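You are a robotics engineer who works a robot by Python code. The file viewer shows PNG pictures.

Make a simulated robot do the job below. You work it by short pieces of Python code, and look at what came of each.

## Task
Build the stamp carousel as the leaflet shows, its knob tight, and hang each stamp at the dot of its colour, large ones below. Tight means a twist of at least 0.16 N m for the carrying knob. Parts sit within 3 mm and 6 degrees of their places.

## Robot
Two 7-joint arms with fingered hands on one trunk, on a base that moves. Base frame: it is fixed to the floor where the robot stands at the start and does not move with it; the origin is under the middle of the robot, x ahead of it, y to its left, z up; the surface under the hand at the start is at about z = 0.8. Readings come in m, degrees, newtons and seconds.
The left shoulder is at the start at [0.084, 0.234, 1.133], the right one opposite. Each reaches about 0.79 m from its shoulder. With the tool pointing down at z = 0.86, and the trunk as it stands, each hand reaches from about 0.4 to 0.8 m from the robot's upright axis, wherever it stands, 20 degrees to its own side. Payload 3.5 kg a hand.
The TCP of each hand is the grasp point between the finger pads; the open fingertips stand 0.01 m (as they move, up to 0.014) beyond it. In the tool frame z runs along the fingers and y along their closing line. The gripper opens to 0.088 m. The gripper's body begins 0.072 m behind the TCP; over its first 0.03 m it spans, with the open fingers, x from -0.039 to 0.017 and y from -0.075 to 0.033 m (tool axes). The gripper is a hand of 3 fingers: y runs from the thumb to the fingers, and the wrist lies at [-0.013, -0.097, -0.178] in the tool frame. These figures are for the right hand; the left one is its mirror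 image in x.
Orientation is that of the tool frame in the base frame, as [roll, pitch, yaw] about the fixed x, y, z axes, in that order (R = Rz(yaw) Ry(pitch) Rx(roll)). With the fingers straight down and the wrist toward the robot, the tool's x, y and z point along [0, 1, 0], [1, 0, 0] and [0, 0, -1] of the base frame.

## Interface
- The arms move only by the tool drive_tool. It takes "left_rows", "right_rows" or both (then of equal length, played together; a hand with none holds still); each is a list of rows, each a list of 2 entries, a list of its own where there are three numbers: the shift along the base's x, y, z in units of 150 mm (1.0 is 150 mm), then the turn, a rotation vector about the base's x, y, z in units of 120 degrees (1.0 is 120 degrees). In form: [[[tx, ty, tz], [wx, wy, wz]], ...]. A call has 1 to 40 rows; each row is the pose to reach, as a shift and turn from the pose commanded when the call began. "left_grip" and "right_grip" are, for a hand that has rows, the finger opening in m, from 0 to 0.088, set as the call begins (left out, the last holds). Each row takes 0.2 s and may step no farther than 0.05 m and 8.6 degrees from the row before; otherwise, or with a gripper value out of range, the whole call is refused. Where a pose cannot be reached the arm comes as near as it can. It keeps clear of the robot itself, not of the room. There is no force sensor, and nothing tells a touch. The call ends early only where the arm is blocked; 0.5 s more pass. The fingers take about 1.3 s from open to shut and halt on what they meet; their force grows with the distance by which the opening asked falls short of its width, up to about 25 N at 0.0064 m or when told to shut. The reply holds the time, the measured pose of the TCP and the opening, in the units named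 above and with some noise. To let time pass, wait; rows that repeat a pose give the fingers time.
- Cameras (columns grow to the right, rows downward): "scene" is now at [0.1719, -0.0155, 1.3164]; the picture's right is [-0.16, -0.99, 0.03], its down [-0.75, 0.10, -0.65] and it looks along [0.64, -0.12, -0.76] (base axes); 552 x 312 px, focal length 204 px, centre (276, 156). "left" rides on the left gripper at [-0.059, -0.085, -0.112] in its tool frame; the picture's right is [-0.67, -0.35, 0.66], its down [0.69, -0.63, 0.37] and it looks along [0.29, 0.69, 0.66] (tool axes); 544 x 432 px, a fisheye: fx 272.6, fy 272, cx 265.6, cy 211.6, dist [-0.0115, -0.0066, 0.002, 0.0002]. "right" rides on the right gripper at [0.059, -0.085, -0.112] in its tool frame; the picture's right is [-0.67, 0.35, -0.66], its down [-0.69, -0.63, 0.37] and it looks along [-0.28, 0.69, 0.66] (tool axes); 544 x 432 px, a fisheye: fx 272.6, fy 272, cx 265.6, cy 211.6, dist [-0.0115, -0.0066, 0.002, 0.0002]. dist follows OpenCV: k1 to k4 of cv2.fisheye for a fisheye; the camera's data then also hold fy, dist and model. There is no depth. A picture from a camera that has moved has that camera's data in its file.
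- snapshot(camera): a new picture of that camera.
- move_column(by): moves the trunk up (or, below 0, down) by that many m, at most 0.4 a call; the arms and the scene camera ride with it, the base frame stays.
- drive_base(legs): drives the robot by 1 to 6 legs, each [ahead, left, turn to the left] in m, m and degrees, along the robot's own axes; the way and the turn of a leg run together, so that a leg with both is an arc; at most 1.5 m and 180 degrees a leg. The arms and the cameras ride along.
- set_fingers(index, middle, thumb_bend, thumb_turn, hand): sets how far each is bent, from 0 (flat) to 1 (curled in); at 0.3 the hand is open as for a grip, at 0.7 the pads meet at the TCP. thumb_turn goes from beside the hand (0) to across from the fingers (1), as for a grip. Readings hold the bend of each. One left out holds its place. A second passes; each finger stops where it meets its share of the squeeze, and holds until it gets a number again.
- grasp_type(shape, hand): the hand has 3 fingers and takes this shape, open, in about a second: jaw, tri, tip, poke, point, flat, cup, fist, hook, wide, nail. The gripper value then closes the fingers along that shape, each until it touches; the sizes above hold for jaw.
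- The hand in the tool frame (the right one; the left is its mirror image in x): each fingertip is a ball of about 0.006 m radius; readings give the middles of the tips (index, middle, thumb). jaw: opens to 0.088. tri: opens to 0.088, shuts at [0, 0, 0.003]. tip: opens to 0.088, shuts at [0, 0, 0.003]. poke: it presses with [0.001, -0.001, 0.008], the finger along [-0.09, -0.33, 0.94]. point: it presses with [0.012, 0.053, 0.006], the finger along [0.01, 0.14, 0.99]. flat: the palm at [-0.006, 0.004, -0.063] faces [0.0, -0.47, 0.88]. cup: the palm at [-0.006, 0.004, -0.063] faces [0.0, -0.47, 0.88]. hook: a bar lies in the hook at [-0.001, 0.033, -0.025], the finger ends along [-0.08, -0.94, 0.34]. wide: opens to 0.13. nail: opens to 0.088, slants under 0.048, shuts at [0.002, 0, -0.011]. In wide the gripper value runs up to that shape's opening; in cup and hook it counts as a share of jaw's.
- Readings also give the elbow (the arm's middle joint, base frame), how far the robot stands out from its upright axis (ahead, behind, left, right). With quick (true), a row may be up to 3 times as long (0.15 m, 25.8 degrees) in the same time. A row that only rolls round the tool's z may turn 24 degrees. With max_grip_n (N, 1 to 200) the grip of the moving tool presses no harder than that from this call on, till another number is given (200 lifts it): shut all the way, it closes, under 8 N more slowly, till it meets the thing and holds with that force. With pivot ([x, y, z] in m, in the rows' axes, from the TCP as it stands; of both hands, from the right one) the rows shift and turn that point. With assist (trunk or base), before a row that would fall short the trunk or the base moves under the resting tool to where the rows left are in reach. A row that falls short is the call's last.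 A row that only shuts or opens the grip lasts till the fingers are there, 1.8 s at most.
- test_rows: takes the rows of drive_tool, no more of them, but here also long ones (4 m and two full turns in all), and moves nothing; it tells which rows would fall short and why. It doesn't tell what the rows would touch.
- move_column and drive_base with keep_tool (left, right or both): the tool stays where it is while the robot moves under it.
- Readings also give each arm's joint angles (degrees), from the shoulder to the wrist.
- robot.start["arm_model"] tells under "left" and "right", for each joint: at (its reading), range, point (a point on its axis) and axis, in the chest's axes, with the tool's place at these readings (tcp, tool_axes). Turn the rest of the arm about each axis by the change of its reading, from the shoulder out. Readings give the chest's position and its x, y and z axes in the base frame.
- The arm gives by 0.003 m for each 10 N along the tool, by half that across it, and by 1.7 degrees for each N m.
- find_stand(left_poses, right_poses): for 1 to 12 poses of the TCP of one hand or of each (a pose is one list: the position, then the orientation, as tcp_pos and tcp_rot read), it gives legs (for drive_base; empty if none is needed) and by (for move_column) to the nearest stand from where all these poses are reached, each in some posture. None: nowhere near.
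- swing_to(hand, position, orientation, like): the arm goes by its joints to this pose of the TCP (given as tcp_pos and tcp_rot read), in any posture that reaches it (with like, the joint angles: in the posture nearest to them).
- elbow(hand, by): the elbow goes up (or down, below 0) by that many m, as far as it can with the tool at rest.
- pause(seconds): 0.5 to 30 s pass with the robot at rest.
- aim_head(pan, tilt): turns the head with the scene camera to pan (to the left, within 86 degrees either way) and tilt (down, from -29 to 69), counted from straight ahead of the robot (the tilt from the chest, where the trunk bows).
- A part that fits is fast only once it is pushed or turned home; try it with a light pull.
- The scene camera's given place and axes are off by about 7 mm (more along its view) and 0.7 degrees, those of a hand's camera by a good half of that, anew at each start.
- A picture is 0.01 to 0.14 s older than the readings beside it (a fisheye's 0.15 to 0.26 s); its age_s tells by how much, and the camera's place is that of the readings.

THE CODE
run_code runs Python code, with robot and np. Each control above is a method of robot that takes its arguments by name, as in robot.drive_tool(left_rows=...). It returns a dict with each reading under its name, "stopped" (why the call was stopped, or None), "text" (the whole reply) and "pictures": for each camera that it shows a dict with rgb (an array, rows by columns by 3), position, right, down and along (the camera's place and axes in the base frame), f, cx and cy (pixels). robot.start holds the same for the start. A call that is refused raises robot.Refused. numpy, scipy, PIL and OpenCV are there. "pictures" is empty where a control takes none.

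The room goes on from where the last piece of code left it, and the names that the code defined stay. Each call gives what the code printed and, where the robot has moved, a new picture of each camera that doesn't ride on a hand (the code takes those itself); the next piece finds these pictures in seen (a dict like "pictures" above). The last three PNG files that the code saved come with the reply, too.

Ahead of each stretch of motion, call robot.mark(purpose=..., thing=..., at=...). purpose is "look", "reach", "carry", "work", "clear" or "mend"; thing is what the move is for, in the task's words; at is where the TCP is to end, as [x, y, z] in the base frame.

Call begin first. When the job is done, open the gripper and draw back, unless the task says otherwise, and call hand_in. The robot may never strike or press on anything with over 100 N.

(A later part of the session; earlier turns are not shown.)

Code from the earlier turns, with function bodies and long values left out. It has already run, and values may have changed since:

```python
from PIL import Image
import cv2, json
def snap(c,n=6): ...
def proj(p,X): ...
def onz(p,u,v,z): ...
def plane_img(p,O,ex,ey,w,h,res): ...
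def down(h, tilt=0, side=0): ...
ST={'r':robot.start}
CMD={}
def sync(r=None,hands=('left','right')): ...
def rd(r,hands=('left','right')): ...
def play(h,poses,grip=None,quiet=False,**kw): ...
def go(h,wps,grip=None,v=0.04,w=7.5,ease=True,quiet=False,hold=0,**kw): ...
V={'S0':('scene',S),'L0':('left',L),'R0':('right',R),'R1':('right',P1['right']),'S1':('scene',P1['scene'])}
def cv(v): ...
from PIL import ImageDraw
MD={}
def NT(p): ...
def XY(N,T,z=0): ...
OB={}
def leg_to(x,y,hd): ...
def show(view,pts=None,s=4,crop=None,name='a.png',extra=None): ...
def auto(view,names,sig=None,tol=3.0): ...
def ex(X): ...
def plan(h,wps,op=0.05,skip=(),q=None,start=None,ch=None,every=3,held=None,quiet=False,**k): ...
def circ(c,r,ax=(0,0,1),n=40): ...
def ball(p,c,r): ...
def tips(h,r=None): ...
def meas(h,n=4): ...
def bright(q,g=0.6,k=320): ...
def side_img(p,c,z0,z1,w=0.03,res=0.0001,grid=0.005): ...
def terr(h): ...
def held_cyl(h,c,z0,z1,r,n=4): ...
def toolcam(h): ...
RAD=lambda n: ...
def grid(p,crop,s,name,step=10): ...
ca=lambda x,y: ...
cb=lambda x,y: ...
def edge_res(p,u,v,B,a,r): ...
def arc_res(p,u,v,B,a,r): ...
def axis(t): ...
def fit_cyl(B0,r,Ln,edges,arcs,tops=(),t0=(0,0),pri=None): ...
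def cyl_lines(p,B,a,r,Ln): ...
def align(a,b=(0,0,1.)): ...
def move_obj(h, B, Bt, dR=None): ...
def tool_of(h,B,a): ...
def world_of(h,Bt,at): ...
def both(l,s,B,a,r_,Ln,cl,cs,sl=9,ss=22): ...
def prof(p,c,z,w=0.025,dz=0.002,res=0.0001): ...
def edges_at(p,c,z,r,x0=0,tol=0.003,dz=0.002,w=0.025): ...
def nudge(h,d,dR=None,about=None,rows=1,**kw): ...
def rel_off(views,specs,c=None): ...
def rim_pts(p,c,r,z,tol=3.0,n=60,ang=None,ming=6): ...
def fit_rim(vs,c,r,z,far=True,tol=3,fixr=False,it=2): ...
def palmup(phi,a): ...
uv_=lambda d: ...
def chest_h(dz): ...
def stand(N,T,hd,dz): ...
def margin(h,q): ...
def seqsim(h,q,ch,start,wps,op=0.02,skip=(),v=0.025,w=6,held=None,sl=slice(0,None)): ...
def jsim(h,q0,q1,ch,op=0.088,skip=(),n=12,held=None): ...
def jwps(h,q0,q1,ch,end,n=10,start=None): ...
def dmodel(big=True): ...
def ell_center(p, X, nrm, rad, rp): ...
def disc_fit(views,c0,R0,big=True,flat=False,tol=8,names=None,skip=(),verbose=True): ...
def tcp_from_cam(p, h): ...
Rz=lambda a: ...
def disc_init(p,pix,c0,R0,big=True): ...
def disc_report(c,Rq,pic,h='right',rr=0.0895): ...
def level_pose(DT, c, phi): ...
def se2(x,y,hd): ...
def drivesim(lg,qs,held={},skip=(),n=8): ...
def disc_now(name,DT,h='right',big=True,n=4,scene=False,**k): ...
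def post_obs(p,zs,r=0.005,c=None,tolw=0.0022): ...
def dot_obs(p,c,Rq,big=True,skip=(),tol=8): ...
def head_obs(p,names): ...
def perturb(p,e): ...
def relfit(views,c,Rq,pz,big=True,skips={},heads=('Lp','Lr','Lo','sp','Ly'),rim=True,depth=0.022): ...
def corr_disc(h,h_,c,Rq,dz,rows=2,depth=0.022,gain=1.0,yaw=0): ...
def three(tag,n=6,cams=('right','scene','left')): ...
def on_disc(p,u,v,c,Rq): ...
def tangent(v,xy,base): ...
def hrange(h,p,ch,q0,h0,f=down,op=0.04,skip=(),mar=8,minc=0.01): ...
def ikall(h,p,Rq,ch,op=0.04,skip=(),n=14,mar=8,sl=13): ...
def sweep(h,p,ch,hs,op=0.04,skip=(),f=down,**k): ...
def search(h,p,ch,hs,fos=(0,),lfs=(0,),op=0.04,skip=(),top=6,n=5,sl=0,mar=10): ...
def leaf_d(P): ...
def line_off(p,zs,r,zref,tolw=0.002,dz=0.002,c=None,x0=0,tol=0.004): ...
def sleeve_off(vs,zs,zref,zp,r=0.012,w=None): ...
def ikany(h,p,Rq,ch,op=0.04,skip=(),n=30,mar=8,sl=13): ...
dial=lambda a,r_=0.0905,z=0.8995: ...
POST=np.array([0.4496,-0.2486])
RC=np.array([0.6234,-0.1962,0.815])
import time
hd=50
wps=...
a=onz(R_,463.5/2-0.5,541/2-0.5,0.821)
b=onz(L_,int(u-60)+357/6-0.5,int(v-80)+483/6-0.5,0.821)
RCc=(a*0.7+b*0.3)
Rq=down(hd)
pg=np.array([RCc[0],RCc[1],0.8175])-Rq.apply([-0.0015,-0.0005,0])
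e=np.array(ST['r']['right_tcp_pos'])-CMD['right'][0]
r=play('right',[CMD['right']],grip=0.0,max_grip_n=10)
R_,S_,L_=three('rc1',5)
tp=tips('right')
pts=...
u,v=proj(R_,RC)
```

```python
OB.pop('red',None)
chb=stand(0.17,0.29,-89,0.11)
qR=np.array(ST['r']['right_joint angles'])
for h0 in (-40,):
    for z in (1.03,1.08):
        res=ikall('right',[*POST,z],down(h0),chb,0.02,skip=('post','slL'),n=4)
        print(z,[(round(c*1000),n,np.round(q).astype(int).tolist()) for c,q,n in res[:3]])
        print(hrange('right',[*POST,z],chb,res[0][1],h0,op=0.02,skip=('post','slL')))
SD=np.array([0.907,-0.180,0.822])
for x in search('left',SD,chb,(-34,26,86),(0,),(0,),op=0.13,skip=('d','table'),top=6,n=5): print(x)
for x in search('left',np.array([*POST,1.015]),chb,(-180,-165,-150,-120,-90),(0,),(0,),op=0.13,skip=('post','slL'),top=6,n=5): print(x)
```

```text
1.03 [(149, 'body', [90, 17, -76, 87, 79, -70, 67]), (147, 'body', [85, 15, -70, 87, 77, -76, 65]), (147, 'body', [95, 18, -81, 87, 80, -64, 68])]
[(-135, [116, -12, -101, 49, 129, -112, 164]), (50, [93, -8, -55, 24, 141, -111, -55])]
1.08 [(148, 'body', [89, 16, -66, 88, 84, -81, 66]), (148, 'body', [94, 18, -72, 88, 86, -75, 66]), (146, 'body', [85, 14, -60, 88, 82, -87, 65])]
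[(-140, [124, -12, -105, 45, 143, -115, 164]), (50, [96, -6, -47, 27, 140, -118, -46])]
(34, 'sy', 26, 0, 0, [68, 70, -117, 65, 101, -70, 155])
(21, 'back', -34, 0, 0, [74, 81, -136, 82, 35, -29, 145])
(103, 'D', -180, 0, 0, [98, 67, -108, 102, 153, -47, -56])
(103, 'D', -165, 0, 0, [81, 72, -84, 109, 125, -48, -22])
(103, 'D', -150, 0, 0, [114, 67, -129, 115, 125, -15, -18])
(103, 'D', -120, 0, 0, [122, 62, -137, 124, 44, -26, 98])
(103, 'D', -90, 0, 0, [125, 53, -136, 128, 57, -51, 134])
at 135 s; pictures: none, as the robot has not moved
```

```python
pw=np.array([0.555,-0.31,1.035])
p1=CMD['right'][0]
wps=[(p1+[0,0,0.03],down(50),0.015),(p1+[0,-0.008,0.085],down(50)),(np.array([0.595,-0.275,0.95]),down(50)),(pw,down(50))]
q,w_,f_=plan('right',wps,op=0.02,skip=('table',),quiet=True); print(w_,f_)
robot.mark(purpose='carry',thing='red collar',at=[float(x) for x in pw+[0,0,0.08]])
if w_[0]>5 and not f_:
    r=go('right',wps,v=0.04)
    r=robot.move_column(by=0.08); ST['r']=r; sync(r); rd(r)
    x,y,_=XY(0.17,0.29); lg=leg_to(x,y,-89); print(lg)
    drivesim(lg,{h:np.array(r[h+'_joint angles']) for h in ('left','right')})
    R_,S_,L_=three('rc2',4); tp=tips('right'); u,v=proj(R_,tp.mean(0)); show(R_,{'i':tp[0],'m':tp[1],'t':tp[2]},7,(int(u-60),int(v-60),int(u+60),int(v+60)),'c.png')
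```

```text
(23, 'Lp', 11) False
right t 137.1 [0.558, -0.3114, 1.0331] [180.0, 0.0, 140.2] open 0.0173 J [79.7, 45.9, -48.9, 94.2, 114.6, -84.3, 13.9] elb [0.2703, -0.545, 1.1319]
  err mm [ 3.  -1.4 -1.9] deg 0.2
left t 138.6 [0.513, -0.0768, 1.1904] [179.8, -0.2, 65.3] open 0.0498 J [106.3, 77.4, -74.6, 135.0, 109.1, -95.5, 110.1] elb [0.4553, 0.2609, 1.3708]
right t 138.6 [0.5557, -0.3111, 1.1119] [-180.0, 0.2, 140.2] open 0.0173 J [77.8, 43.3, -52.5, 87.3, 115.7, -81.4, 7.8] elb [0.2572, -0.5302, 1.2253]
[-0.12316913101047908, 0.329510692251159, -67.3]
0.00 [ 0.11 -0.04] [[(123, 'wall', 24), (183, 'leaf', 0)], [(124, 'post', 2), (150, 'leaf', 3)]] leg 0.04 wall 0.43
0.12 [0.1 0. ] [[(115, 'wall', 24), (176, 'leaf', 1)], [(112, 'post', 0), (145, 'slL', 0)]] leg 0.09 wall 0.38
0.25 [0.09 0.05] [[(115, 'wall', 24), (172, 'leaf', 1)], [(105, 'post', 0), (139, 'slL', 0)]] leg 0.13 wall 0.30
0.38 [0.09 0.09] [[(122, 'wall', 24), (172, 'leaf', 1)], [(107, 'post', 0), (140, 'slL', 0)]] leg 0.17 wall 0.24
0.50 [0.09 0.14] [[(136, 'wall', 24), (164, 'post', 0)], [(116, 'post', 0), (147, 'slL', 0)]] leg 0.21 wall 0.18
0.62 [0.1  0.18] [[(154, 'post', 0), (158, 'wall', 24)], [(131, 'post', 0), (159, 'slL', 0)]] leg 0.24 wall 0.12
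0.75 [0.12 0.22] [[(146, 'post', 0), (186, 'wall', 24)], [(151, 'post', 0), (175, 'slL', 0)]] leg 0.23 wall 0.08
0.88 [0.14 0.26] [[(141, 'post', 0), (193, 'slL', 0)], [(174, 'post', 0), (194, 'slL', 0)]] leg 0.18 wall 0.04
1.00 [0.17 0.29] [[(139, 'post', 1), (192, 'slL', 1)], [(196, 'post', 3), (215, 'slL', 0)]] leg 0.12 wall 0.02
at 139 s; pictures: scene, c.png
```

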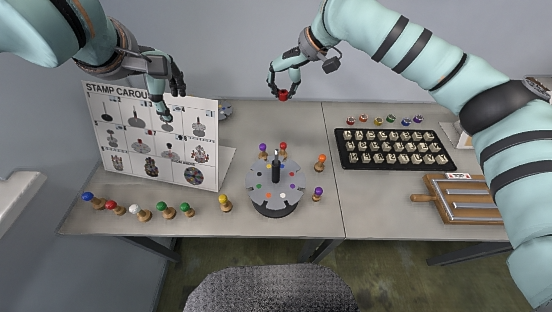

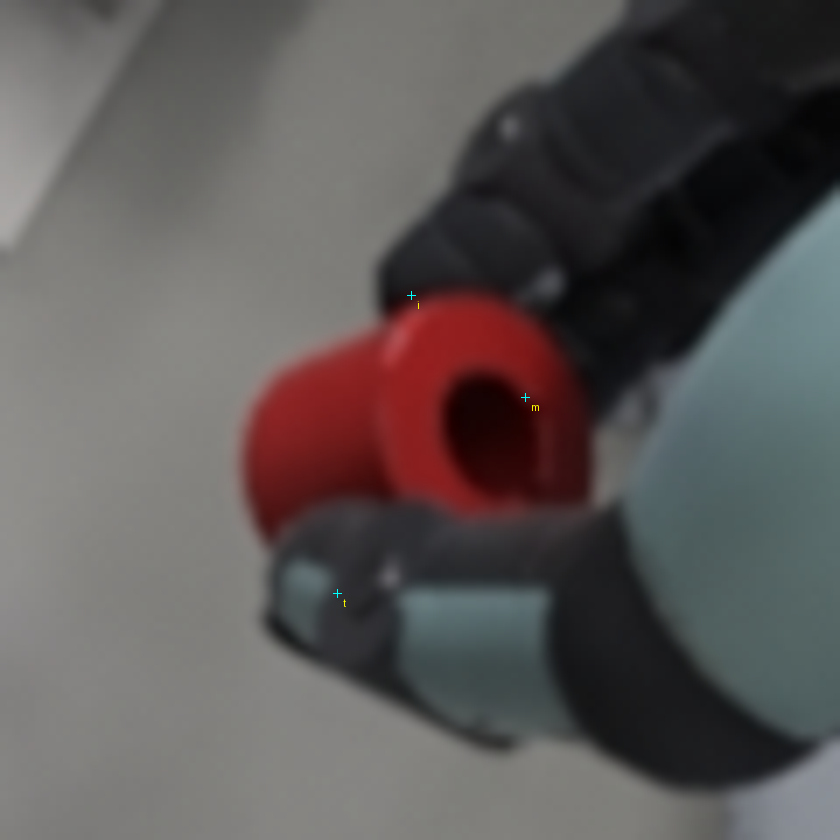

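```python
print(robot.start['stands out'] if 'stands out' in robot.start else None)
TG={'d':(SD,(26,),0.13),'knob':(np.array([1.027,0.0575,0.823]),(30,45,60),0.05),'Lk':(np.array([0.923,-0.002,0.872]),(45,75),0.04),'sb':(np.array([1.089,0.121,0.859]),(20,35,50),0.04),'sw':(np.array([0.971,0.137,0.859]),(35,60),0.04),'sy':(np.array([0.991,-0.09,0.859]),(35,60),0.04)}
for (N_,T_,h_) in ((0.17,0.29,-89),(0.17,0.26,-89),(0.17,0.26,-84),(0.17,0.245,-84)):
    chb=stand(N_,T_,h_,0.11); print(N_,T_,h_)
    for n,(p,hs,op) in TG.items():
        x=search('left',p,chb,hs,(0,),(0,),op=op,skip=(n,'table'),top=1,n=3); print('  ',n,x)
    res=ikall('left',[*POST,1.015],down(-150),chb,0.13,skip=('post','slL'),n=4)
    if res: print('   post',round(res[0][0]*1000),res[0][2],np.round(res[0][1]),hrange('left',[*POST,1.05],chb,res[0][1],-150,op=0.04,skip=('post','slL')))
```

```text
[0.587, 0.23, 0.421, 0.591]
0.17 0.29 -89
   d [(34, 'sy', 26, 0, 0, [68, 70, -117, 65, 101, -70, 155])]
   knob [(29, 'sb', 45, 0, 0, [50, 91, -121, 69, 104, -49, 147])]
   Lk []
   sb [(0, 'wall', 20, 0, 0, [43, 99, -126, 68, 89, -19, 121])]
   sw []
   sy [(26, 'back', 35, 0, 0, [74, 80, -136, 66, 111, -58, 145])]
   post 126 leaf [ 114.   67. -129.  115.  125.  -15.  -18.] [(-220, [72, 54, -58, 86, 156, -111, -49]), (-140, [127, 65, -139, 119, 109, -11, 9])]
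0.17 0.26 -89
   d [(34, 'sy', 26, 0, 0, [58, 77, -103, 69, 93, -74, 156])]
   knob [(29, 'sb', 45, 0, 0, [53, 90, -131, 67, 108, -42, 141])]
   Lk []
   sb [(0, 'wall', 20, 0, 0, [41, 97, -131, 64, 101, -12, 109])]
   sw [(10, 'leaf', 60, 0, 0, [55, 106, -130, 89, 100, -49, 162])]
   sy [(26, 'back', 35, 0, 0, [55, 88, -106, 68, 99, -67, 147])]
   post 126 leaf [ 117.   71. -133.  121.  117.  -13.  -13.] [(-220, [71, 60, -60, 94, 156, -106, -50]), (-50, [129, 49, -128, 129, 96, -79, 164])]
0.17 0.26 -84
   d [(34, 'sy', 26, 0, 0, [72, 66, -124, 64, 102, -67, 153])]
   knob [(28, 'leaf', 45, 0, 0, [60, 85, -134, 66, 108, -46, 142])]
   Lk []
   sb [(0, 'wall', 20, 0, 0, [44, 96, -121, 64, 92, -22, 113])]
   sw [(-25, 'leaf', 35, 0, 0, [49, 108, -119, 97, 69, -47, 162])]
   sy [(26, 'back', 35, 0, 0, [58, 82, -103, 65, 99, -72, 147])]
   post 126 leaf [ 114.   65. -127.  116.  125.  -16.  -20.] [(-220, [73, 51, -59, 88, 156, -112, -48]), (-140, [128, 62, -139, 120, 115, -8, 1])]
0.17 0.245 -84
   d [(34, 'sy', 26, 0, 0, [68, 70, -117, 66, 97, -69, 154])]
   knob [(28, 'leaf', 45, 0, 0, [59, 86, -135, 65, 109, -43, 140])]
   Lk []
   sb [(0, 'wall', 20, 0, 0, [-25, 87, -19, 61, 78, -46, 106])]
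   sw [(8, 'leaf', 60, 0, 0, [63, 103, -133, 87, 99, -53, 161])]
   sy [(26, 'back', 35, 0, 0, [75, 79, -135, 65, 108, -58, 143])]
   post 126 leaf [ 115.   67. -129.  119.  121.  -15.  -18.] [(-220, [72, 54, -60, 92, 156, -109, -49]), (-140, [128, 65, -139, 123, 104, -10, 11])]
at 139 s; pictures: none, as the robot has not moved
```

```python
print(MD['left']['rng'])
t0=time.time()
for (N_,T_,h_,dz) in ((0.17,0.26,-89,0.11),(0.17,0.26,-89,0.16)):
    chb=stand(N_,T_,h_,dz); print(N_,T_,h_,dz)
    for n in ('Lk','sw','sb'):
        p,hs,op=TG[n]
        for x in search('left',p,chb,range(0,130,15),(0,),(0,),op=0.036,skip=(n,'table'),top=3,n=3,mar=4): print('  ',n,x)
print(time.time()-t0)
```

```text
[[ -66.  170.]
 [ -23.  147.]
 [-147.  147.]
 [   2.  144.]
 [-164.  164.]
 [-164.  164.]
 [-172.  172.]]
0.17 0.26 -89 0.11
   Lk (10, 'leaf', 30, 0, 0, [83, 103, -143, 101, 78, -61, 168])
   Lk (-4, 'leaf', 15, 0, 0, [81, 107, -142, 105, 61, -56, 163])
   Lk (-15, 'leaf', 0, 0, 0, [80, 110, -143, 107, 45, -49, 158])
   sw (37, 'wall', 105, 0, 0, [45, 97, -124, 65, 154, -72, 166])
   sw (35, 'wall', 90, 0, 0, [62, 97, -143, 73, 141, -60, 159])
   sw (28, 'leaf', 75, 0, 0, [65, 101, -143, 81, 121, -53, 160])
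   sb (2, 'wall', 15, 0, 0, [22, 100, -106, 65, 87, -13, 113])
   sb (0, 'wall', 30, 0, 0, [38, 96, -125, 61, 112, -23, 110])
   sb (-1, 'wall', 45, 0, 0, [-24, 81, -11, 53, 85, -70, 125])
0.17 0.26 -89 0.16
   Lk (10, 'leaf', 30, 0, 0, [38, 95, -99, 93, 77, -64, 168])
   Lk (-1, 'leaf', 15, 0, 0, [56, 95, -124, 97, 60, -53, 168])
   Lk (-11, 'leaf', 0, 0, 0, [57, 97, -128, 99, 41, -46, 168])
   sw (37, 'wall', 105, 0, 0, [34, 86, -117, 53, 158, -73, 165])
   sw (35, 'wall', 90, 0, 0, [49, 85, -139, 63, 151, -57, 155])
   sw (32, 'leaf', 75, 0, 0, [54, 88, -143, 72, 132, -46, 154])
   sb (2, 'wall', 15, 0, 0, [25, 88, -118, 54, 97, -10, 109])
   sb (0, 'wall', 30, 0, 0, [36, 82, -137, 49, 135, -19, 98])
   sb (-1, 'wall', 45, 0, 0, [36, 77, -143, 39, 159, -34, 100])
4.320484638214111
at 139 s; pictures: none, as the robot has not moved
```

```python
t0=time.time()
for (N_,T_,h_,dz) in ((0.17,0.23,-89,0.11),(0.17,0.23,-97,0.11),(0.17,0.20,-89,0.11),(0.17,0.23,-89,0.18),(0.17,0.26,-89,0.2),(0.17,0.26,-100,0.14)):
    chb=stand(N_,T_,h_,dz); print(N_,T_,h_,dz)
    for n,hs in (('d',(26,)),('knob',(40,)),('Lk',(45,60,75,90)),('sb',(20,35))):
        p,_,op=TG[n]
        for x in search('left',p,chb,hs,(0,),(0,),op=op if n=='d' else 0.036,skip=(n,'table'),top=1,n=3,mar=4): print('  ',n,x)
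    res=ikall('left',[*POST,1.015],down(-150),chb,0.13,skip=('post','slL'),n=4)
    if res:
        print('   post',round(res[0][0]*1000),res[0][2],np.round(res[0][1]))
print(time.time()-t0)
```

```text
0.17 0.23 -89 0.11
   d (34, 'sy', 26, 0, 0, [57, 80, -104, 73, 91, -71, 156])
   knob (31, 'sb', 40, 0, 0, [55, 89, -142, 67, 108, -30, 135])
   sb (1, 'wall', 20, 0, 0, [27, 97, -119, 59, 118, -10, 89])
   post 126 leaf [ 119.   76. -137.  126.  107.  -12.   -7.]
0.17 0.23 -97 0.11
   d (34, 'sy', 26, 0, 0, [52, 89, -108, 78, 90, -62, 158])
   knob (32, 'sb', 40, 0, 0, [33, 94, -128, 68, 111, -23, 131])
   Lk (31, 'leaf', 45, 0, 0, [16, 111, -86, 99, 91, -54, 168])
   sb (-1, 'wall', 35, 0, 0, [-46, 82, -12, 51, 94, -45, 109])
   post 126 leaf [ 118.   92. -138.  133.   92.  -19.    6.]
0.17 0.2 -89 0.11
   d (34, 'sy', 26, 0, 0, [77, 76, -143, 75, 98, -50, 155])
   knob (31, 'leaf', 40, 0, 0, [51, 89, -143, 65, 114, -25, 128])
   Lk (29, 'leaf', 45, 0, 0, [79, 105, -143, 96, 88, -58, 166])
   sb (1, 'wall', 20, 0, 0, [4, 96, -93, 54, 129, -13, 75])
   post 126 leaf [ 116.   83. -134.  132.   97.  -17.    1.]
0.17 0.23 -89 0.18
   d (34, 'sy', 26, 0, 0, [61, 55, -143, 49, 119, -47, 142])
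   knob (21, 'leaf', 40, 0, 0, [39, 71, -143, 47, 134, -28, 121])
   Lk (61, 'back', 75, 0, 0, [62, 78, -142, 67, 137, -59, 165])
   sb (1, 'wall', 20, 0, 0, [14, 81, -109, 41, 126, -15, 85])
   post 126 leaf [  85.   73. -112.  118.   89.  -19.    4.]
0.17 0.26 -89 0.2
   d (12, 'leaf', 26, 0, 0, [50, 47, -129, 29, 122, -57, 135])
   knob (14, 'leaf', 40, 0, 0, [36, 66, -137, 40, 133, -34, 124])
   Lk (61, 'back', 75, 0, 0, [56, 72, -135, 61, 138, -64, 168])
   sb (1, 'wall', 20, 0, 0, [21, 76, -119, 39, 125, -16, 92])
   post 126 leaf [  87.   64. -117.  108.   99.  -13.   -6.]
0.17 0.26 -100 0.14
   d (34, 'sy', 26, 0, 0, [47, 82, -108, 70, 94, -60, 157])
   knob (32, 'sb', 40, 0, 0, [27, 89, -125, 64, 113, -25, 134])
   Lk (61, 'back', 75, 0, 0, [63, 96, -143, 80, 132, -57, 167])
   sb (-1, 'wall', 35, 0, 0, [11, 89, -121, 51, 160, -17, 80])
   post 126 leaf [ 103.   88. -128.  127.   85.  -17.   12.]
3.563567876815796
at 139 s; pictures: none, as the robot has not moved
```

```python
x,y,_=XY(0.168,0.245); lg=leg_to(x,y,-90); print(lg)
drivesim(lg,{h:np.array(ST['r'][h+'_joint angles']) for h in ('left','right')},n=4)
robot.mark(purpose='reach',thing='small disc',at=[float(v) for v in SD])
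r=robot.drive_base(legs=[lg]); ST['r']=r; sync(r); rd(r); print(r['stopped'],r['robot x, y, heading'],NT([*r['robot x, y, heading'][:2],0]))
```

```text
[-0.10351180297297852, 0.28693709002524176, -68.3]
0.00 [ 0.11 -0.04] [[(123, 'wall', 24), (183, 'leaf', 0)], [(124, 'post', 2), (150, 'leaf', 3)]] leg 0.04 wall 0.43
0.25 [0.09 0.04] [[(127, 'wall', 24), (170, 'leaf', 1)], [(114, 'post', 0), (146, 'slL', 0)]] leg 0.12 wall 0.32
0.50 [0.1  0.11] [[(152, 'post', 0), (163, 'wall', 24)], [(139, 'post', 0), (165, 'slL', 0)]] leg 0.19 wall 0.20
0.75 [0.12 0.18] [[(137, 'post', 0), (191, 'slL', 0)], [(186, 'post', 0), (204, 'slL', 0)]] leg 0.24 wall 0.11
1.00 [0.17 0.24] [[(139, 'post', 1), (191, 'slL', 1)], [(238, 'post', 3), (253, 'D', 0)]] leg 0.14 wall 0.07
left t 142.2 [0.4135, -0.2426, 1.1913] [179.8, -0.3, -3.0] open 0.0498 J [106.5, 77.4, -74.6, 135.0, 109.3, -95.6, 110.2] elb [0.7072, -0.0682, 1.3738]
right t 142.2 [0.2142, -0.3695, 1.1139] [-179.8, -0.3, 71.9] open 0.0173 J [78.1, 43.2, -52.6, 86.9, 116.5, -81.9, 7.9] elb [-0.0969, -0.1727, 1.2226]
None [0.2562, 0.1507, -90.1] [0.1689 0.2445 0.    ]
at 142 s; pictures: scene
```

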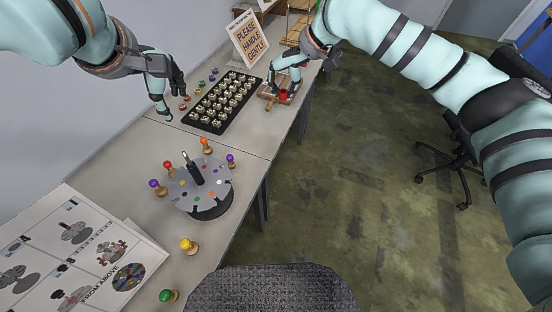

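```python
r=robot.aim_head(pan=45,tilt=52); ST['r']=r; sync(r)
V['Sb0']=('scene',snap('scene',4)); V['Lb0']=('left',snap('left',4))
show('Sb0',{'d':SD,'post':np.array([*POST,1.046])},2,None,'a.png'); show('Lb0',{'d':SD},2,None,'b.png')
wps=[(np.array([0.62,-0.29,1.16]),down(5)),(np.array([0.82,-0.24,1.08]),down(22)),(SD+[0,0,0.10],down(26)),(SD+[0,0,0.003],down(26))]
q,w_,f_=plan('left',wps,op=0.13,skip=('d','table'),every=3); print(w_,f_)
```

```text
0 [ 0.421 -0.244  1.19 ]  [107  77 -76 134 109 -97 113] elbz 1.37 [(148, 'post', 1), (197, 'slL', 1)] arm (217, 'post', 13) body 121
3 [ 0.44  -0.248  1.187]  [ 109   78  -79  134  110 -101  122] elbz 1.38 [(146, 'post', 1), (194, 'slL', 1)] arm (213, 'post', 13) body 123
6 [ 0.459 -0.252  1.185]  [ 110   78  -82  133  112 -106  130] elbz 1.38 [(141, 'post', 2), (190, 'slL', 2)] arm (210, 'post', 13) body 128
9 [ 0.477 -0.257  1.182]  [ 112   79  -86  132  115 -110  138] elbz 1.38 [(135, 'post', 2), (185, 'slL', 2)] arm (208, 'post', 13) body 134
12 [ 0.496 -0.261  1.179]  [ 114   79  -90  130  117 -114  146] elbz 1.39 [(129, 'post', 2), (180, 'slL', 2)] arm (207, 'post', 13) body 143
15 [ 0.515 -0.266  1.176]  [ 115   79  -93  128  120 -117  153] elbz 1.39 [(124, 'post', 2), (176, 'slL', 2)] arm (207, 'post', 13) body 153
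18 [ 0.533 -0.27   1.173]  [ 117   78  -97  125  123 -120  160] elbz 1.39 [(120, 'post', 2), (172, 'slL', 2)] arm (209, 'post', 13) body 165
21 [ 0.552 -0.274  1.17 ]  [ 118   78 -101  122  126 -123  167] elbz 1.40 [(119, 'post', 2), (163, 'leaf', 1)] arm (209, 'post', 14) body 179
24 [ 0.571 -0.279  1.167]  [ 122   77 -108  118  129 -122  171] elbz 1.41 [(121, 'post', 2), (153, 'leaf', 1)] arm (210, 'post', 14) body 193
27 [ 0.59  -0.283  1.165]  [ 131   73 -123  113  130 -115  171] elbz 1.43 [(127, 'post', 2), (145, 'leaf', 1)] arm (208, 'leaf', 13) body 205
30 [ 0.608 -0.287  1.162]  [ 136   69 -134  108  133 -110  171] elbz 1.45 [(138, 'post', 2), (140, 'leaf', 1)] arm (204, 'leaf', 13) body 215
33 [ 0.635 -0.286  1.154]  [ 138   68 -140  105  134 -107  171] elbz 1.45 [(135, 'leaf', 1), (151, 'post', 2)] arm (192, 'leaf', 13) body 225
36 [ 0.676 -0.276  1.138]  [ 136   74 -143  105  130 -106  170] elbz 1.44 [(135, 'leaf', 1), (173, 'post', 2)] arm (170, 'leaf', 13) body 239
39 [ 0.716 -0.266  1.122]  [ 135   78 -145  104  126 -105  169] elbz 1.42 [(120, 'leaf', 2), (171, 'back', 0)] arm (155, 'leaf', 13) body 254
42 [ 0.756 -0.256  1.105]  [ 132   83 -146  101  123 -104  167] elbz 1.41 [(113, 'leaf', 2), (141, 'back', 3)] arm (147, 'leaf', 14) body 269
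45 [ 0.797 -0.246  1.089]  [ 129   86 -146   97  119 -102  164] elbz 1.39 [(111, 'back', 3), (122, 'leaf', 2)] arm (147, 'leaf', 14) body 284
48 [ 0.829 -0.234  1.064]  [ 124   89 -146   94  116  -98  161] elbz 1.38 [(88, 'back', 3), (136, 'leaf', 2)] arm (141, 'back', 13) body 293
51 [ 0.849 -0.22   1.027]  [ 118   89 -146   93  111  -91  160] elbz 1.36 [(77, 'back', 3), (128, 'leaf', 15)] arm (128, 'back', 17) body 298
54 [ 0.87  -0.206  0.99 ]  [ 111   89 -146   91  107  -83  158] elbz 1.35 [(65, 'back', 3), (119, 'leaf', 15)] arm (114, 'back', 17) body 298
57 [ 0.89  -0.192  0.953]  [ 103   87 -146   88  104  -75  156] elbz 1.33 [(53, 'back', 3), (96, 'sy', 1)] arm (99, 'back', 17) body 297
60 [ 0.907 -0.18   0.914]  [  94   84 -145   83  103  -66  154] elbz 1.31 [(43, 'back', 3), (55, 'sy', 1)] arm (87, 'back', 17) body 295
63 [ 0.907 -0.18   0.87 ]  [  85   78 -143   78  103  -60  154] elbz 1.28 [(35, 'sy', 1), (43, 'back', 3)] arm (71, 'leaf', 29) body 290
66 [ 0.907 -0.18   0.825]  [  77   72 -141   71  104  -54  154] elbz 1.24 [(35, 'sy', 1), (43, 'back', 3)] arm (49, 'leaf', 28) body 284
(35, 'sy', 1) False
at 144 s; pictures: scene, a.png, b.png
```

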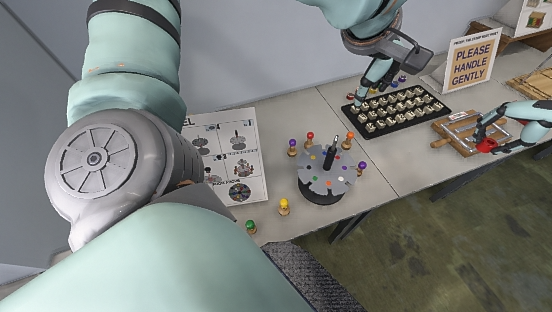

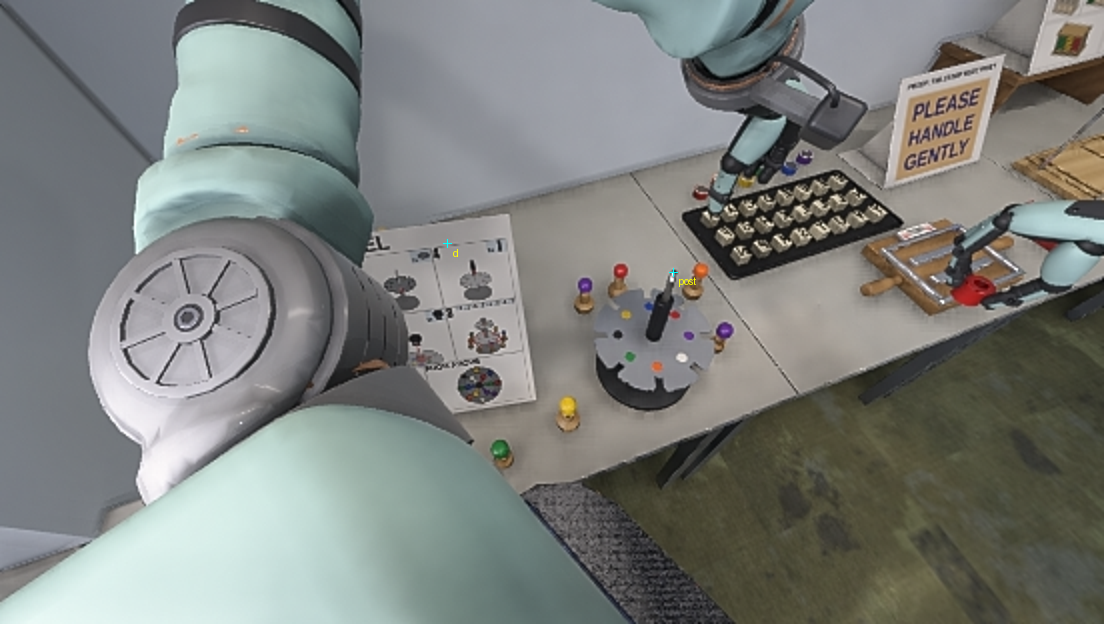

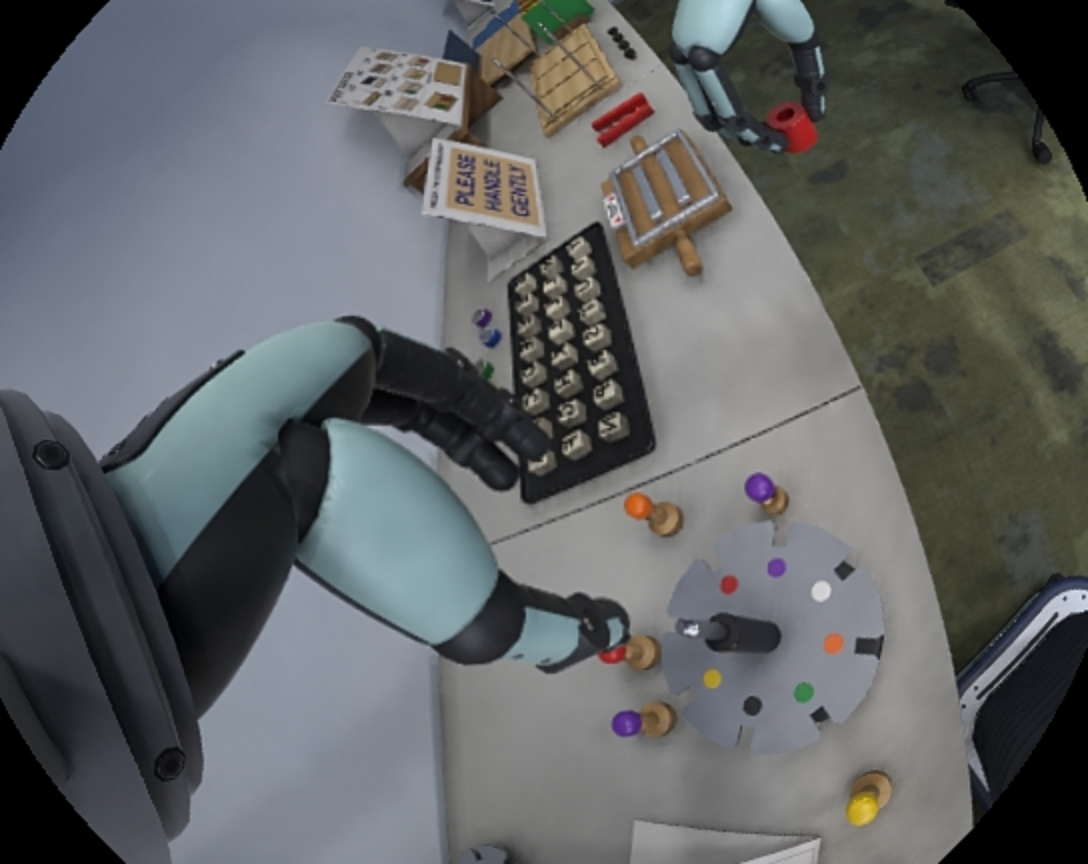

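```python
for h1,h2 in ((-25,0),(-35,-5),(-20,10)):
    wps=[(np.array([0.62,-0.28,1.15]),down(h1)),(np.array([0.83,-0.23,1.05]),down(h2)),(SD+[0,0,0.10],down(26)),(SD+[0,0,0.003],down(26))]
    q,w_,f_=plan('left',wps,op=0.13,skip=('d','table'),every=8); print(h1,h2,w_,f_)
```

```text
0 [ 0.424 -0.244  1.189]  [106  78 -76 135 109 -97 113] elbz 1.37 [(147, 'post', 1), (196, 'slL', 1)] arm (216, 'post', 13) body 121
8 [ 0.496 -0.257  1.175]  [ 108   83  -84  133  111 -106  131] elbz 1.37 [(130, 'post', 2), (179, 'slL', 2)] arm (204, 'post', 13) body 137
16 [ 0.567 -0.27   1.161]  [ 108   86  -91  128  114 -115  147] elbz 1.37 [(122, 'post', 2), (167, 'leaf', 1)] arm (201, 'leaf', 13) body 174
24 [ 0.648 -0.273  1.137]  [ 106   90  -97  120  114 -119  157] elbz 1.36 [(120, 'leaf', 2), (148, 'post', 2)] arm (163, 'leaf', 13) body 220
32 [ 0.753 -0.248  1.087]  [  96  100 -100  115  103 -108  151] elbz 1.34 [(71, 'leaf', 2), (134, 'back', 0)] arm (119, 'leaf', 14) body 270
40 [ 0.845 -0.22   1.024]  [  87  101 -106  103   95  -95  149] elbz 1.32 [(68, 'back', 0), (113, 'leaf', 15)] arm (113, 'leaf', 15) body 312
48 [ 0.904 -0.182  0.928]  [  75   93 -112   86   97  -82  156] elbz 1.29 [(44, 'back', 3), (68, 'sy', 1)] arm (91, 'leaf', 29) body 315
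55 [ 0.907 -0.18   0.825]  [  62   79 -113   72   95  -68  156] elbz 1.22 [(35, 'sy', 1), (43, 'back', 3)] arm (43, 'leaf', 28) body 302
-25 0 (35, 'sy', 1) False
0 [ 0.425 -0.244  1.189]  [106  78 -76 135 109 -97 112] elbz 1.37 [(147, 'post', 1), (195, 'slL', 1)] arm (215, 'post', 13) body 121
8 [ 0.509 -0.26   1.172]  [ 106   86  -83  133  109 -105  127] elbz 1.37 [(129, 'post', 2), (177, 'slL', 2)] arm (205, 'post', 13) body 143
16 [ 0.593 -0.275  1.156]  [ 104   90  -89  126  110 -112  141] elbz 1.36 [(132, 'post', 2), (147, 'leaf', 2)] arm (189, 'leaf', 13) body 189
24 [ 0.69  -0.263  1.117]  [  98   98  -94  121  104 -110  144] elbz 1.34 [(80, 'leaf', 2), (178, 'post', 2)] arm (138, 'leaf', 14) body 236
32 [ 0.794 -0.239  1.067]  [ 89 104 -99 112  95 -99 141] elbz 1.33 [(84, 'leaf', 2), (100, 'back', 0)] arm (117, 'leaf', 15) body 291
40 [ 0.868 -0.205  0.987]  [  80  100 -105   98   93  -90  151] elbz 1.31 [(56, 'back', 0), (105, 'leaf', 16)] arm (105, 'leaf', 16) body 319
48 [ 0.907 -0.18   0.884]  [  68   87 -110   81   96  -77  157] elbz 1.26 [(37, 'sy', 1), (43, 'back', 3)] arm (71, 'leaf', 29) body 312
52 [ 0.907 -0.18   0.825]  [  61   79 -111   72   94  -69  156] elbz 1.22 [(35, 'sy', 1), (42, 'leaf', 28)] arm (42, 'leaf', 28) body 303
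-35 -5 (35, 'sy', 1) False
0 [ 0.423 -0.244  1.19 ]  [106  78 -76 135 109 -97 113] elbz 1.37 [(147, 'post', 1), (196, 'slL', 1)] arm (216, 'post', 13) body 121
8 [ 0.49  -0.256  1.176]  [ 108   82  -84  133  111 -107  132] elbz 1.37 [(131, 'post', 2), (180, 'slL', 2)] arm (205, 'post', 13) body 135
16 [ 0.556 -0.268  1.163]  [ 110   85  -92  128  115 -116  149] elbz 1.37 [(120, 'post', 2), (168, 'slL', 2)] arm (206, 'post', 14) body 168
24 [ 0.624 -0.279  1.148]  [ 110   86  -99  119  120 -123  163] elbz 1.37 [(136, 'post', 2), (145, 'leaf', 2)] arm (180, 'leaf', 13) body 213
32 [ 0.729 -0.254  1.098]  [ 101   96 -103  114  111 -116  161] elbz 1.34 [(80, 'leaf', 2), (155, 'back', 0)] arm (126, 'leaf', 14) body 259
40 [ 0.832 -0.229  1.047]  [  92   99 -106  101  103 -104  156] elbz 1.33 [(79, 'back', 0), (124, 'leaf', 2)] arm (125, 'leaf', 15) body 307
48 [ 0.889 -0.191  0.951]  [  79   95 -112   90   98  -86  157] elbz 1.30 [(51, 'back', 3), (96, 'sy', 1)] arm (99, 'leaf', 30) body 316
56 [ 0.907 -0.18   0.84 ]  [  65   81 -114   74   95  -69  156] elbz 1.24 [(35, 'sy', 1), (43, 'back', 3)] arm (50, 'leaf', 28) body 304
57 [ 0.907 -0.18   0.825]  [  63   79 -114   72   95  -67  156] elbz 1.22 [(35, 'sy', 1), (43, 'back', 3)] arm (43, 'leaf', 28) body 301
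-20 10 (35, 'sy', 1) False
at 144 s; pictures: none, as the robot has not moved
```

```python
r=robot.grasp_type(shape='wide',hand='left'); ST['r']=r
wps=[(np.array([0.62,-0.28,1.15]),down(-28)),(np.array([0.83,-0.23,1.05]),down(-2)),(SD+[-0.005,-0.004,0.11],down(24)),(SD+[0,0,0.06],down(26))]
r=go('left',wps,grip=0.13,v=0.045,w=7.5)
print(r['left_fingertips'],r['left_bend'])
V['Ld0']=('left',snap('left',6)); L_=cv('Ld0')
c0=np.array([0.907,-0.180,0.824])
pts={n:c0+Rz(86).apply(X) for n,X in dmodel(False).items()}; pts['rim']=circ(c0,0.0615,np.array([0,0,1.]),65)
tp=tips('left'); pts.update(i=tp[0],m=tp[1],t=tp[2])
show(L_,pts,2,None,'a.png')
q,w_,f_=plan('left',[(SD+[0,0,0.003],down(26))],op=0.13,skip=('d','table'),every=8)
```

```text
left t 149.9 [0.9057, -0.1802, 0.8813] [-179.9, -0.1, 115.9] open 0.1298 J [66.6, 87.8, -109.1, 81.0, 95.1, -76.6, 157.0] elb [0.7721, -0.0049, 1.2625]
  err mm [-1.3 -0.2 -0.7] deg 0.17
[[-0.0054, 0.0697, -0.0116], [0.0093, 0.0714, -0.0112], [0.0003, -0.071, -0.0134]] [0.13, 0.15, 0.0, 1.0]
0 [ 0.907 -0.18   0.868]  [  65   85 -109   78   95  -75  157] elbz 1.25 [(35, 'sy', 1), (43, 'back', 3)] arm (63, 'leaf', 28) body 310
3 [ 0.907 -0.18   0.825]  [  60   79 -110   72   94  -69  156] elbz 1.22 [(35, 'sy', 1), (42, 'leaf', 28)] arm (42, 'leaf', 28) body 303
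at 150 s; pictures: scene, a.png
```

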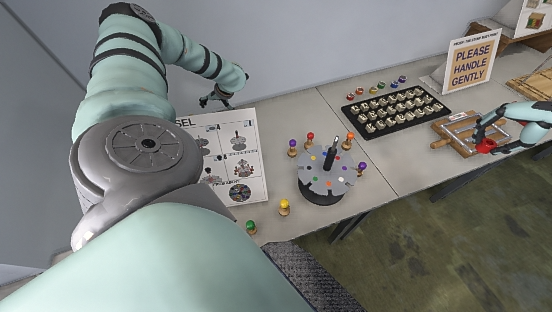

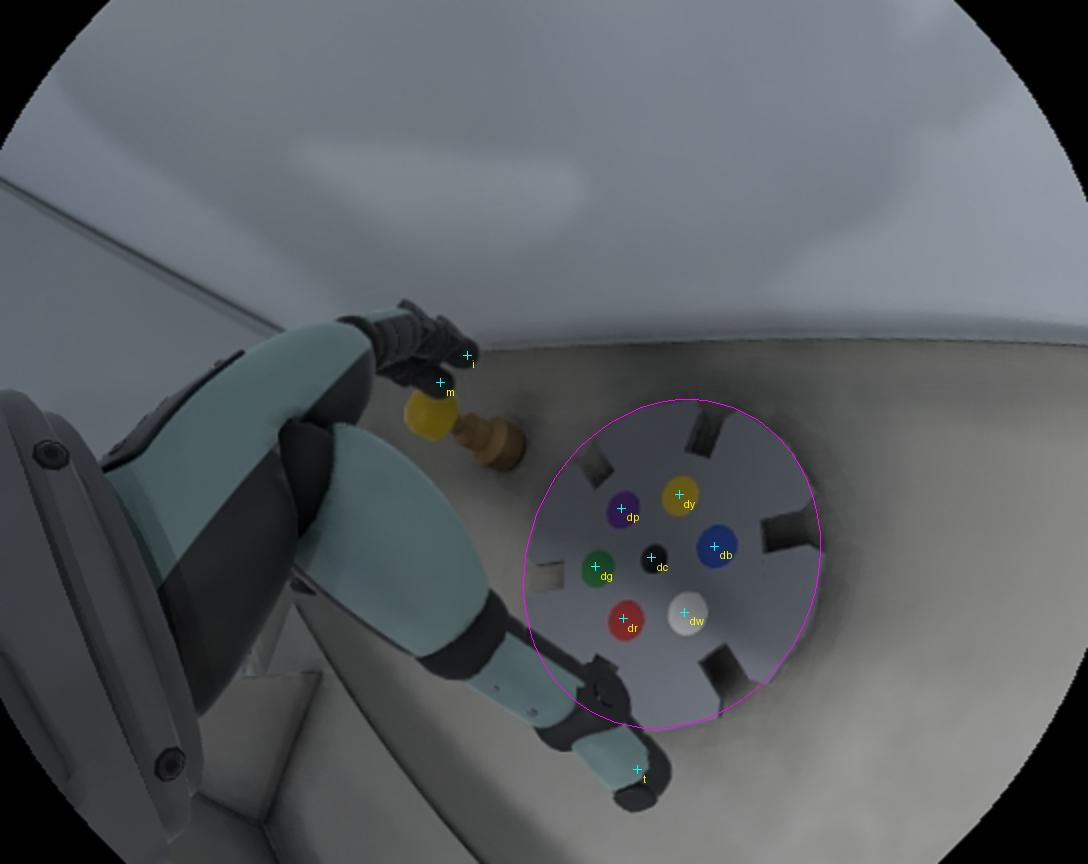

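```python
c_d,R_d=disc_fit([L_],c0,Rz(86),big=False,flat=True)
im=plane_img(L_,c_d,0.075,0.00017) if False else None
def topview(p,c,w=0.075,res=0.00017,yaw=0,name='a.png',gain=1.6,circles=()):
    n=int(2*w/res); g=(np.arange(n)-n/2+.5)*res; X,Y=np.meshgrid(g,-g)
    P=np.array(c)+Rz(yaw).apply(np.c_[X.ravel(),Y.ravel(),0*X.ravel()]); uv=proj(p,P).astype(np.float32)
    im=cv2.remap(np.asarray(p['rgb'],np.float32),uv[:,0].reshape(n,n),uv[:,1].reshape(n,n),cv2.INTER_CUBIC)
    im=Image.fromarray(np.clip(im*gain,0,255).astype(np.uint8)); d=ImageDraw.Draw(im)
    for k in np.arange(-w//0.01*0.01,w,0.01):
        x=n/2+k/res; d.line([x,0,x,6],fill=(255,255,0)); d.line([0,x,6,x],fill=(255,255,0)); d.text((x-8,8),'%d'%round(k*1000),fill=(255,255,0)); d.text((8,n-x-5),'%d'%round(k*1000),fill=(255,255,0))
    for r_ in circles: d.ellipse([n/2-r_/res,n/2-r_/res,n/2+r_/res,n/2+r_/res],outline=(255,0,255))
    im.save(name); return im
yd=np.degrees(R_d.as_rotvec()[2])
topview(L_,c_d,yaw=yd-60,circles=(0.0615,0.041)); print(yd)
```

```text
disc [ 0.9062 -0.1807  0.824 ] normal deg [0. 0.] yaw 86.6 sd [0.2 0.3 0.6] [0.1 0.1 0.2] used [(0, 'dg'), (0, 'dr'), (0, 'dw'), (0, 'db'), (0, 'dy'), (0, 'dp'), (0, 'dc')] rms 0.17
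86.63930800109408
at 150 s; pictures: a.png
```

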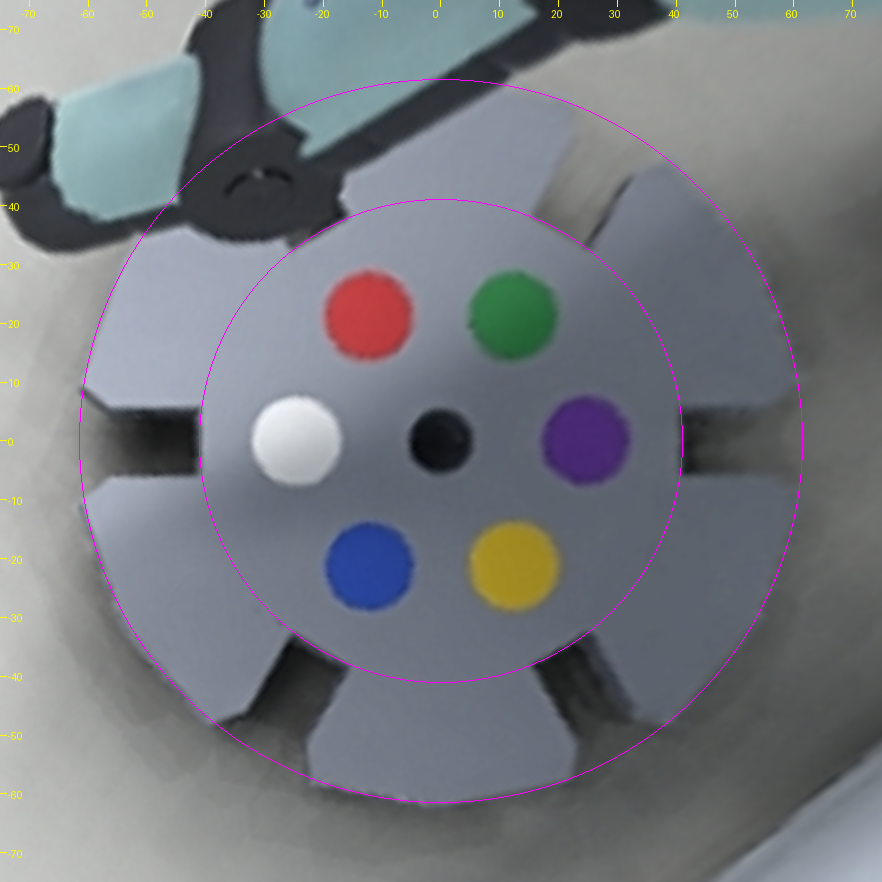

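```python
hdL=yd-60-0.7; RqL=down(hdL)
pgd=np.array([c_d[0],c_d[1],0.8155])-RqL.apply([0.0011,-0.0008,0])
e=np.array(ST['r']['left_tcp_pos'])-CMD['left'][0]
r=go('left',[(pgd-[e[0]*.5,e[1]*.5,0]+[0,0,0.02],RqL,0.025),(pgd-[e[0]*.5,e[1]*.5,0],RqL,0.012)],hold=1)
V['Ld1']=('left',snap('left',6)); L_=cv('Ld1')
c1,R1=disc_fit([L_],c_d,R_d,big=False,flat=True); disc_report(c1,R1,V['Ld1'][1],'left',0.0615)
tp=tips('left'); print(Rz(yd-60).inv().apply(tp-c1))
pts=dict(i=tp[0],m=tp[1],t=tp[2]); pts['rim']=circ(c1,0.0615,np.array([0,0,1.]),65)
L2=dict(L_); L2['rgb']=np.clip(L_['rgb']*1.5,0,255).astype(np.uint8); show(L2,pts,2,None,'a.png')
```

```text
left t 151.7 [0.9065, -0.1819, 0.8159] [-179.9, -0.1, 115.9] open 0.1298 J [60.0, 77.7, -111.2, 70.1, 94.1, -67.4, 155.7] elb [0.755, -0.0331, 1.217]
  err mm [-1.6 -0.6  0.4] deg 0.15
disc [ 0.9081 -0.178   0.8221] normal deg [-0. -0.] yaw 86.8 sd [0.2 0.3 0.4] [0.1 0.1 0.2] used [(0, 'dw'), (0, 'db'), (0, 'dy'), (0, 'dp'), (0, 'dc')] rms 0.1
in tool: centre [ 0.0006  0.0022 -0.0082] normal [ 0.0027 -0.0044 -1.    ] level at a=89.7 roll 0.2 lowest rim 0.8181 hub 0.8001
[[ 0.0664 -0.0091  0.0053]
 [ 0.0683  0.0056  0.0049]
 [-0.0742 -0.0016  0.0073]]
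at 152 s; pictures: scene, a.png
```

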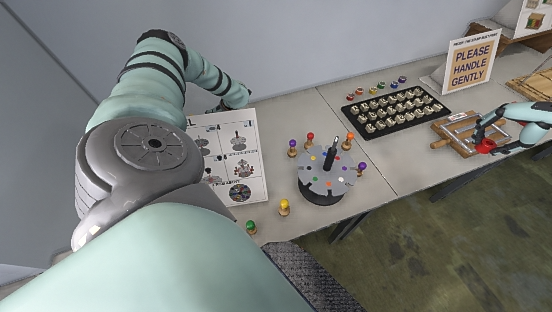

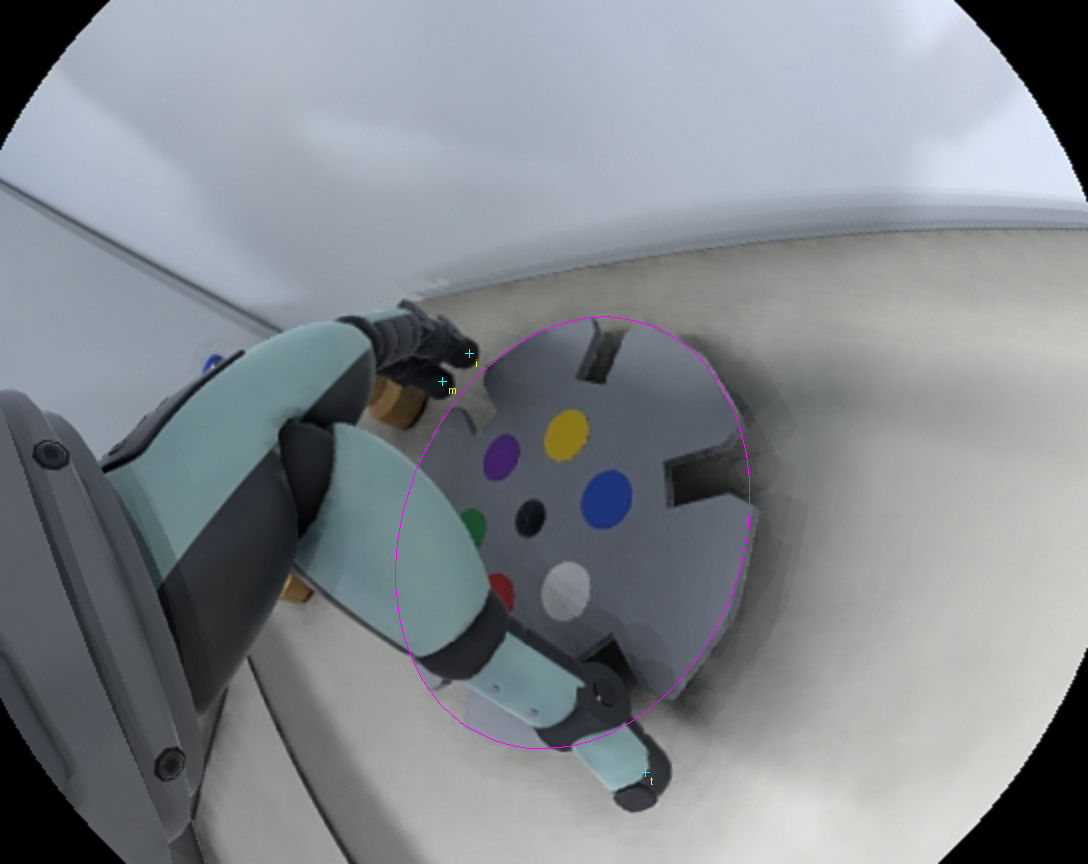

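```python
p,Rq=CMD['left']; p2=p+Rq.apply([0,0.003,0.0015])
r=play('left',[(p2,Rq),(p2,Rq)],quiet=True)
r=play('left',[(p2,Rq)],grip=0.0,max_grip_n=15)
print(r['left_fingertips'],r['left_bend'])
V['Ld2']=('left',snap('left',6)); L_=cv('Ld2')
c1,R1=disc_fit([L_],c1,R1,big=False,flat=False); DTs=disc_report(c1,R1,V['Ld2'][1],'left',0.0615)
tp=tips('left'); print(R1.inv().apply(tp-c1)@Rz(-60).as_matrix())
pts=dict(i=tp[0],m=tp[1],t=tp[2]); pts['rim']=circ(c1,0.0615,R1.apply([0,0,1.]),65)
L2=dict(L_); L2['rgb']=np.clip(L_['rgb']*1.5,0,255).astype(np.uint8); show(L2,pts,3.3,(150,135,400,420),'a.png')
```

```text
left t 154.8 [0.9112, -0.1805, 0.8161] [180.0, 0.0, 116.1] open 0.1066 J [59.5, 77.6, -111.1, 69.4, 94.1, -67.0, 155.1] elb [0.7591, -0.035, 1.2201]
  err mm [ 0.4 -0.5  2.1] deg 0.16
[[-0.0031, 0.0548, -0.0025], [0.0092, 0.0605, -0.0027], [0.0005, -0.05, 0.0]] [0.28, 0.24, 0.1, 1.0]
disc [ 0.9083 -0.1769  0.818 ] normal deg [-0.  -3.7] yaw 86.3 sd [1.6 2.4 2.9] [2.4 0.7 0.4] used [(0, 'dw'), (0, 'db'), (0, 'dy'), (0, 'dp'), (0, 'dc')] rms 0.69
in tool: centre [ 0.0019 -0.0005 -0.0044] normal [-0.0562 -0.0303 -0.998 ] level at a=88.3 roll -3.2 lowest rim 0.8101 hub 0.7948
[[ 0.0557 -0.0078 -0.0006]
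 [ 0.0615  0.0045 -0.0013]
 [-0.0491 -0.0039 -0.0003]]
at 155 s; pictures: scene, a.png
```

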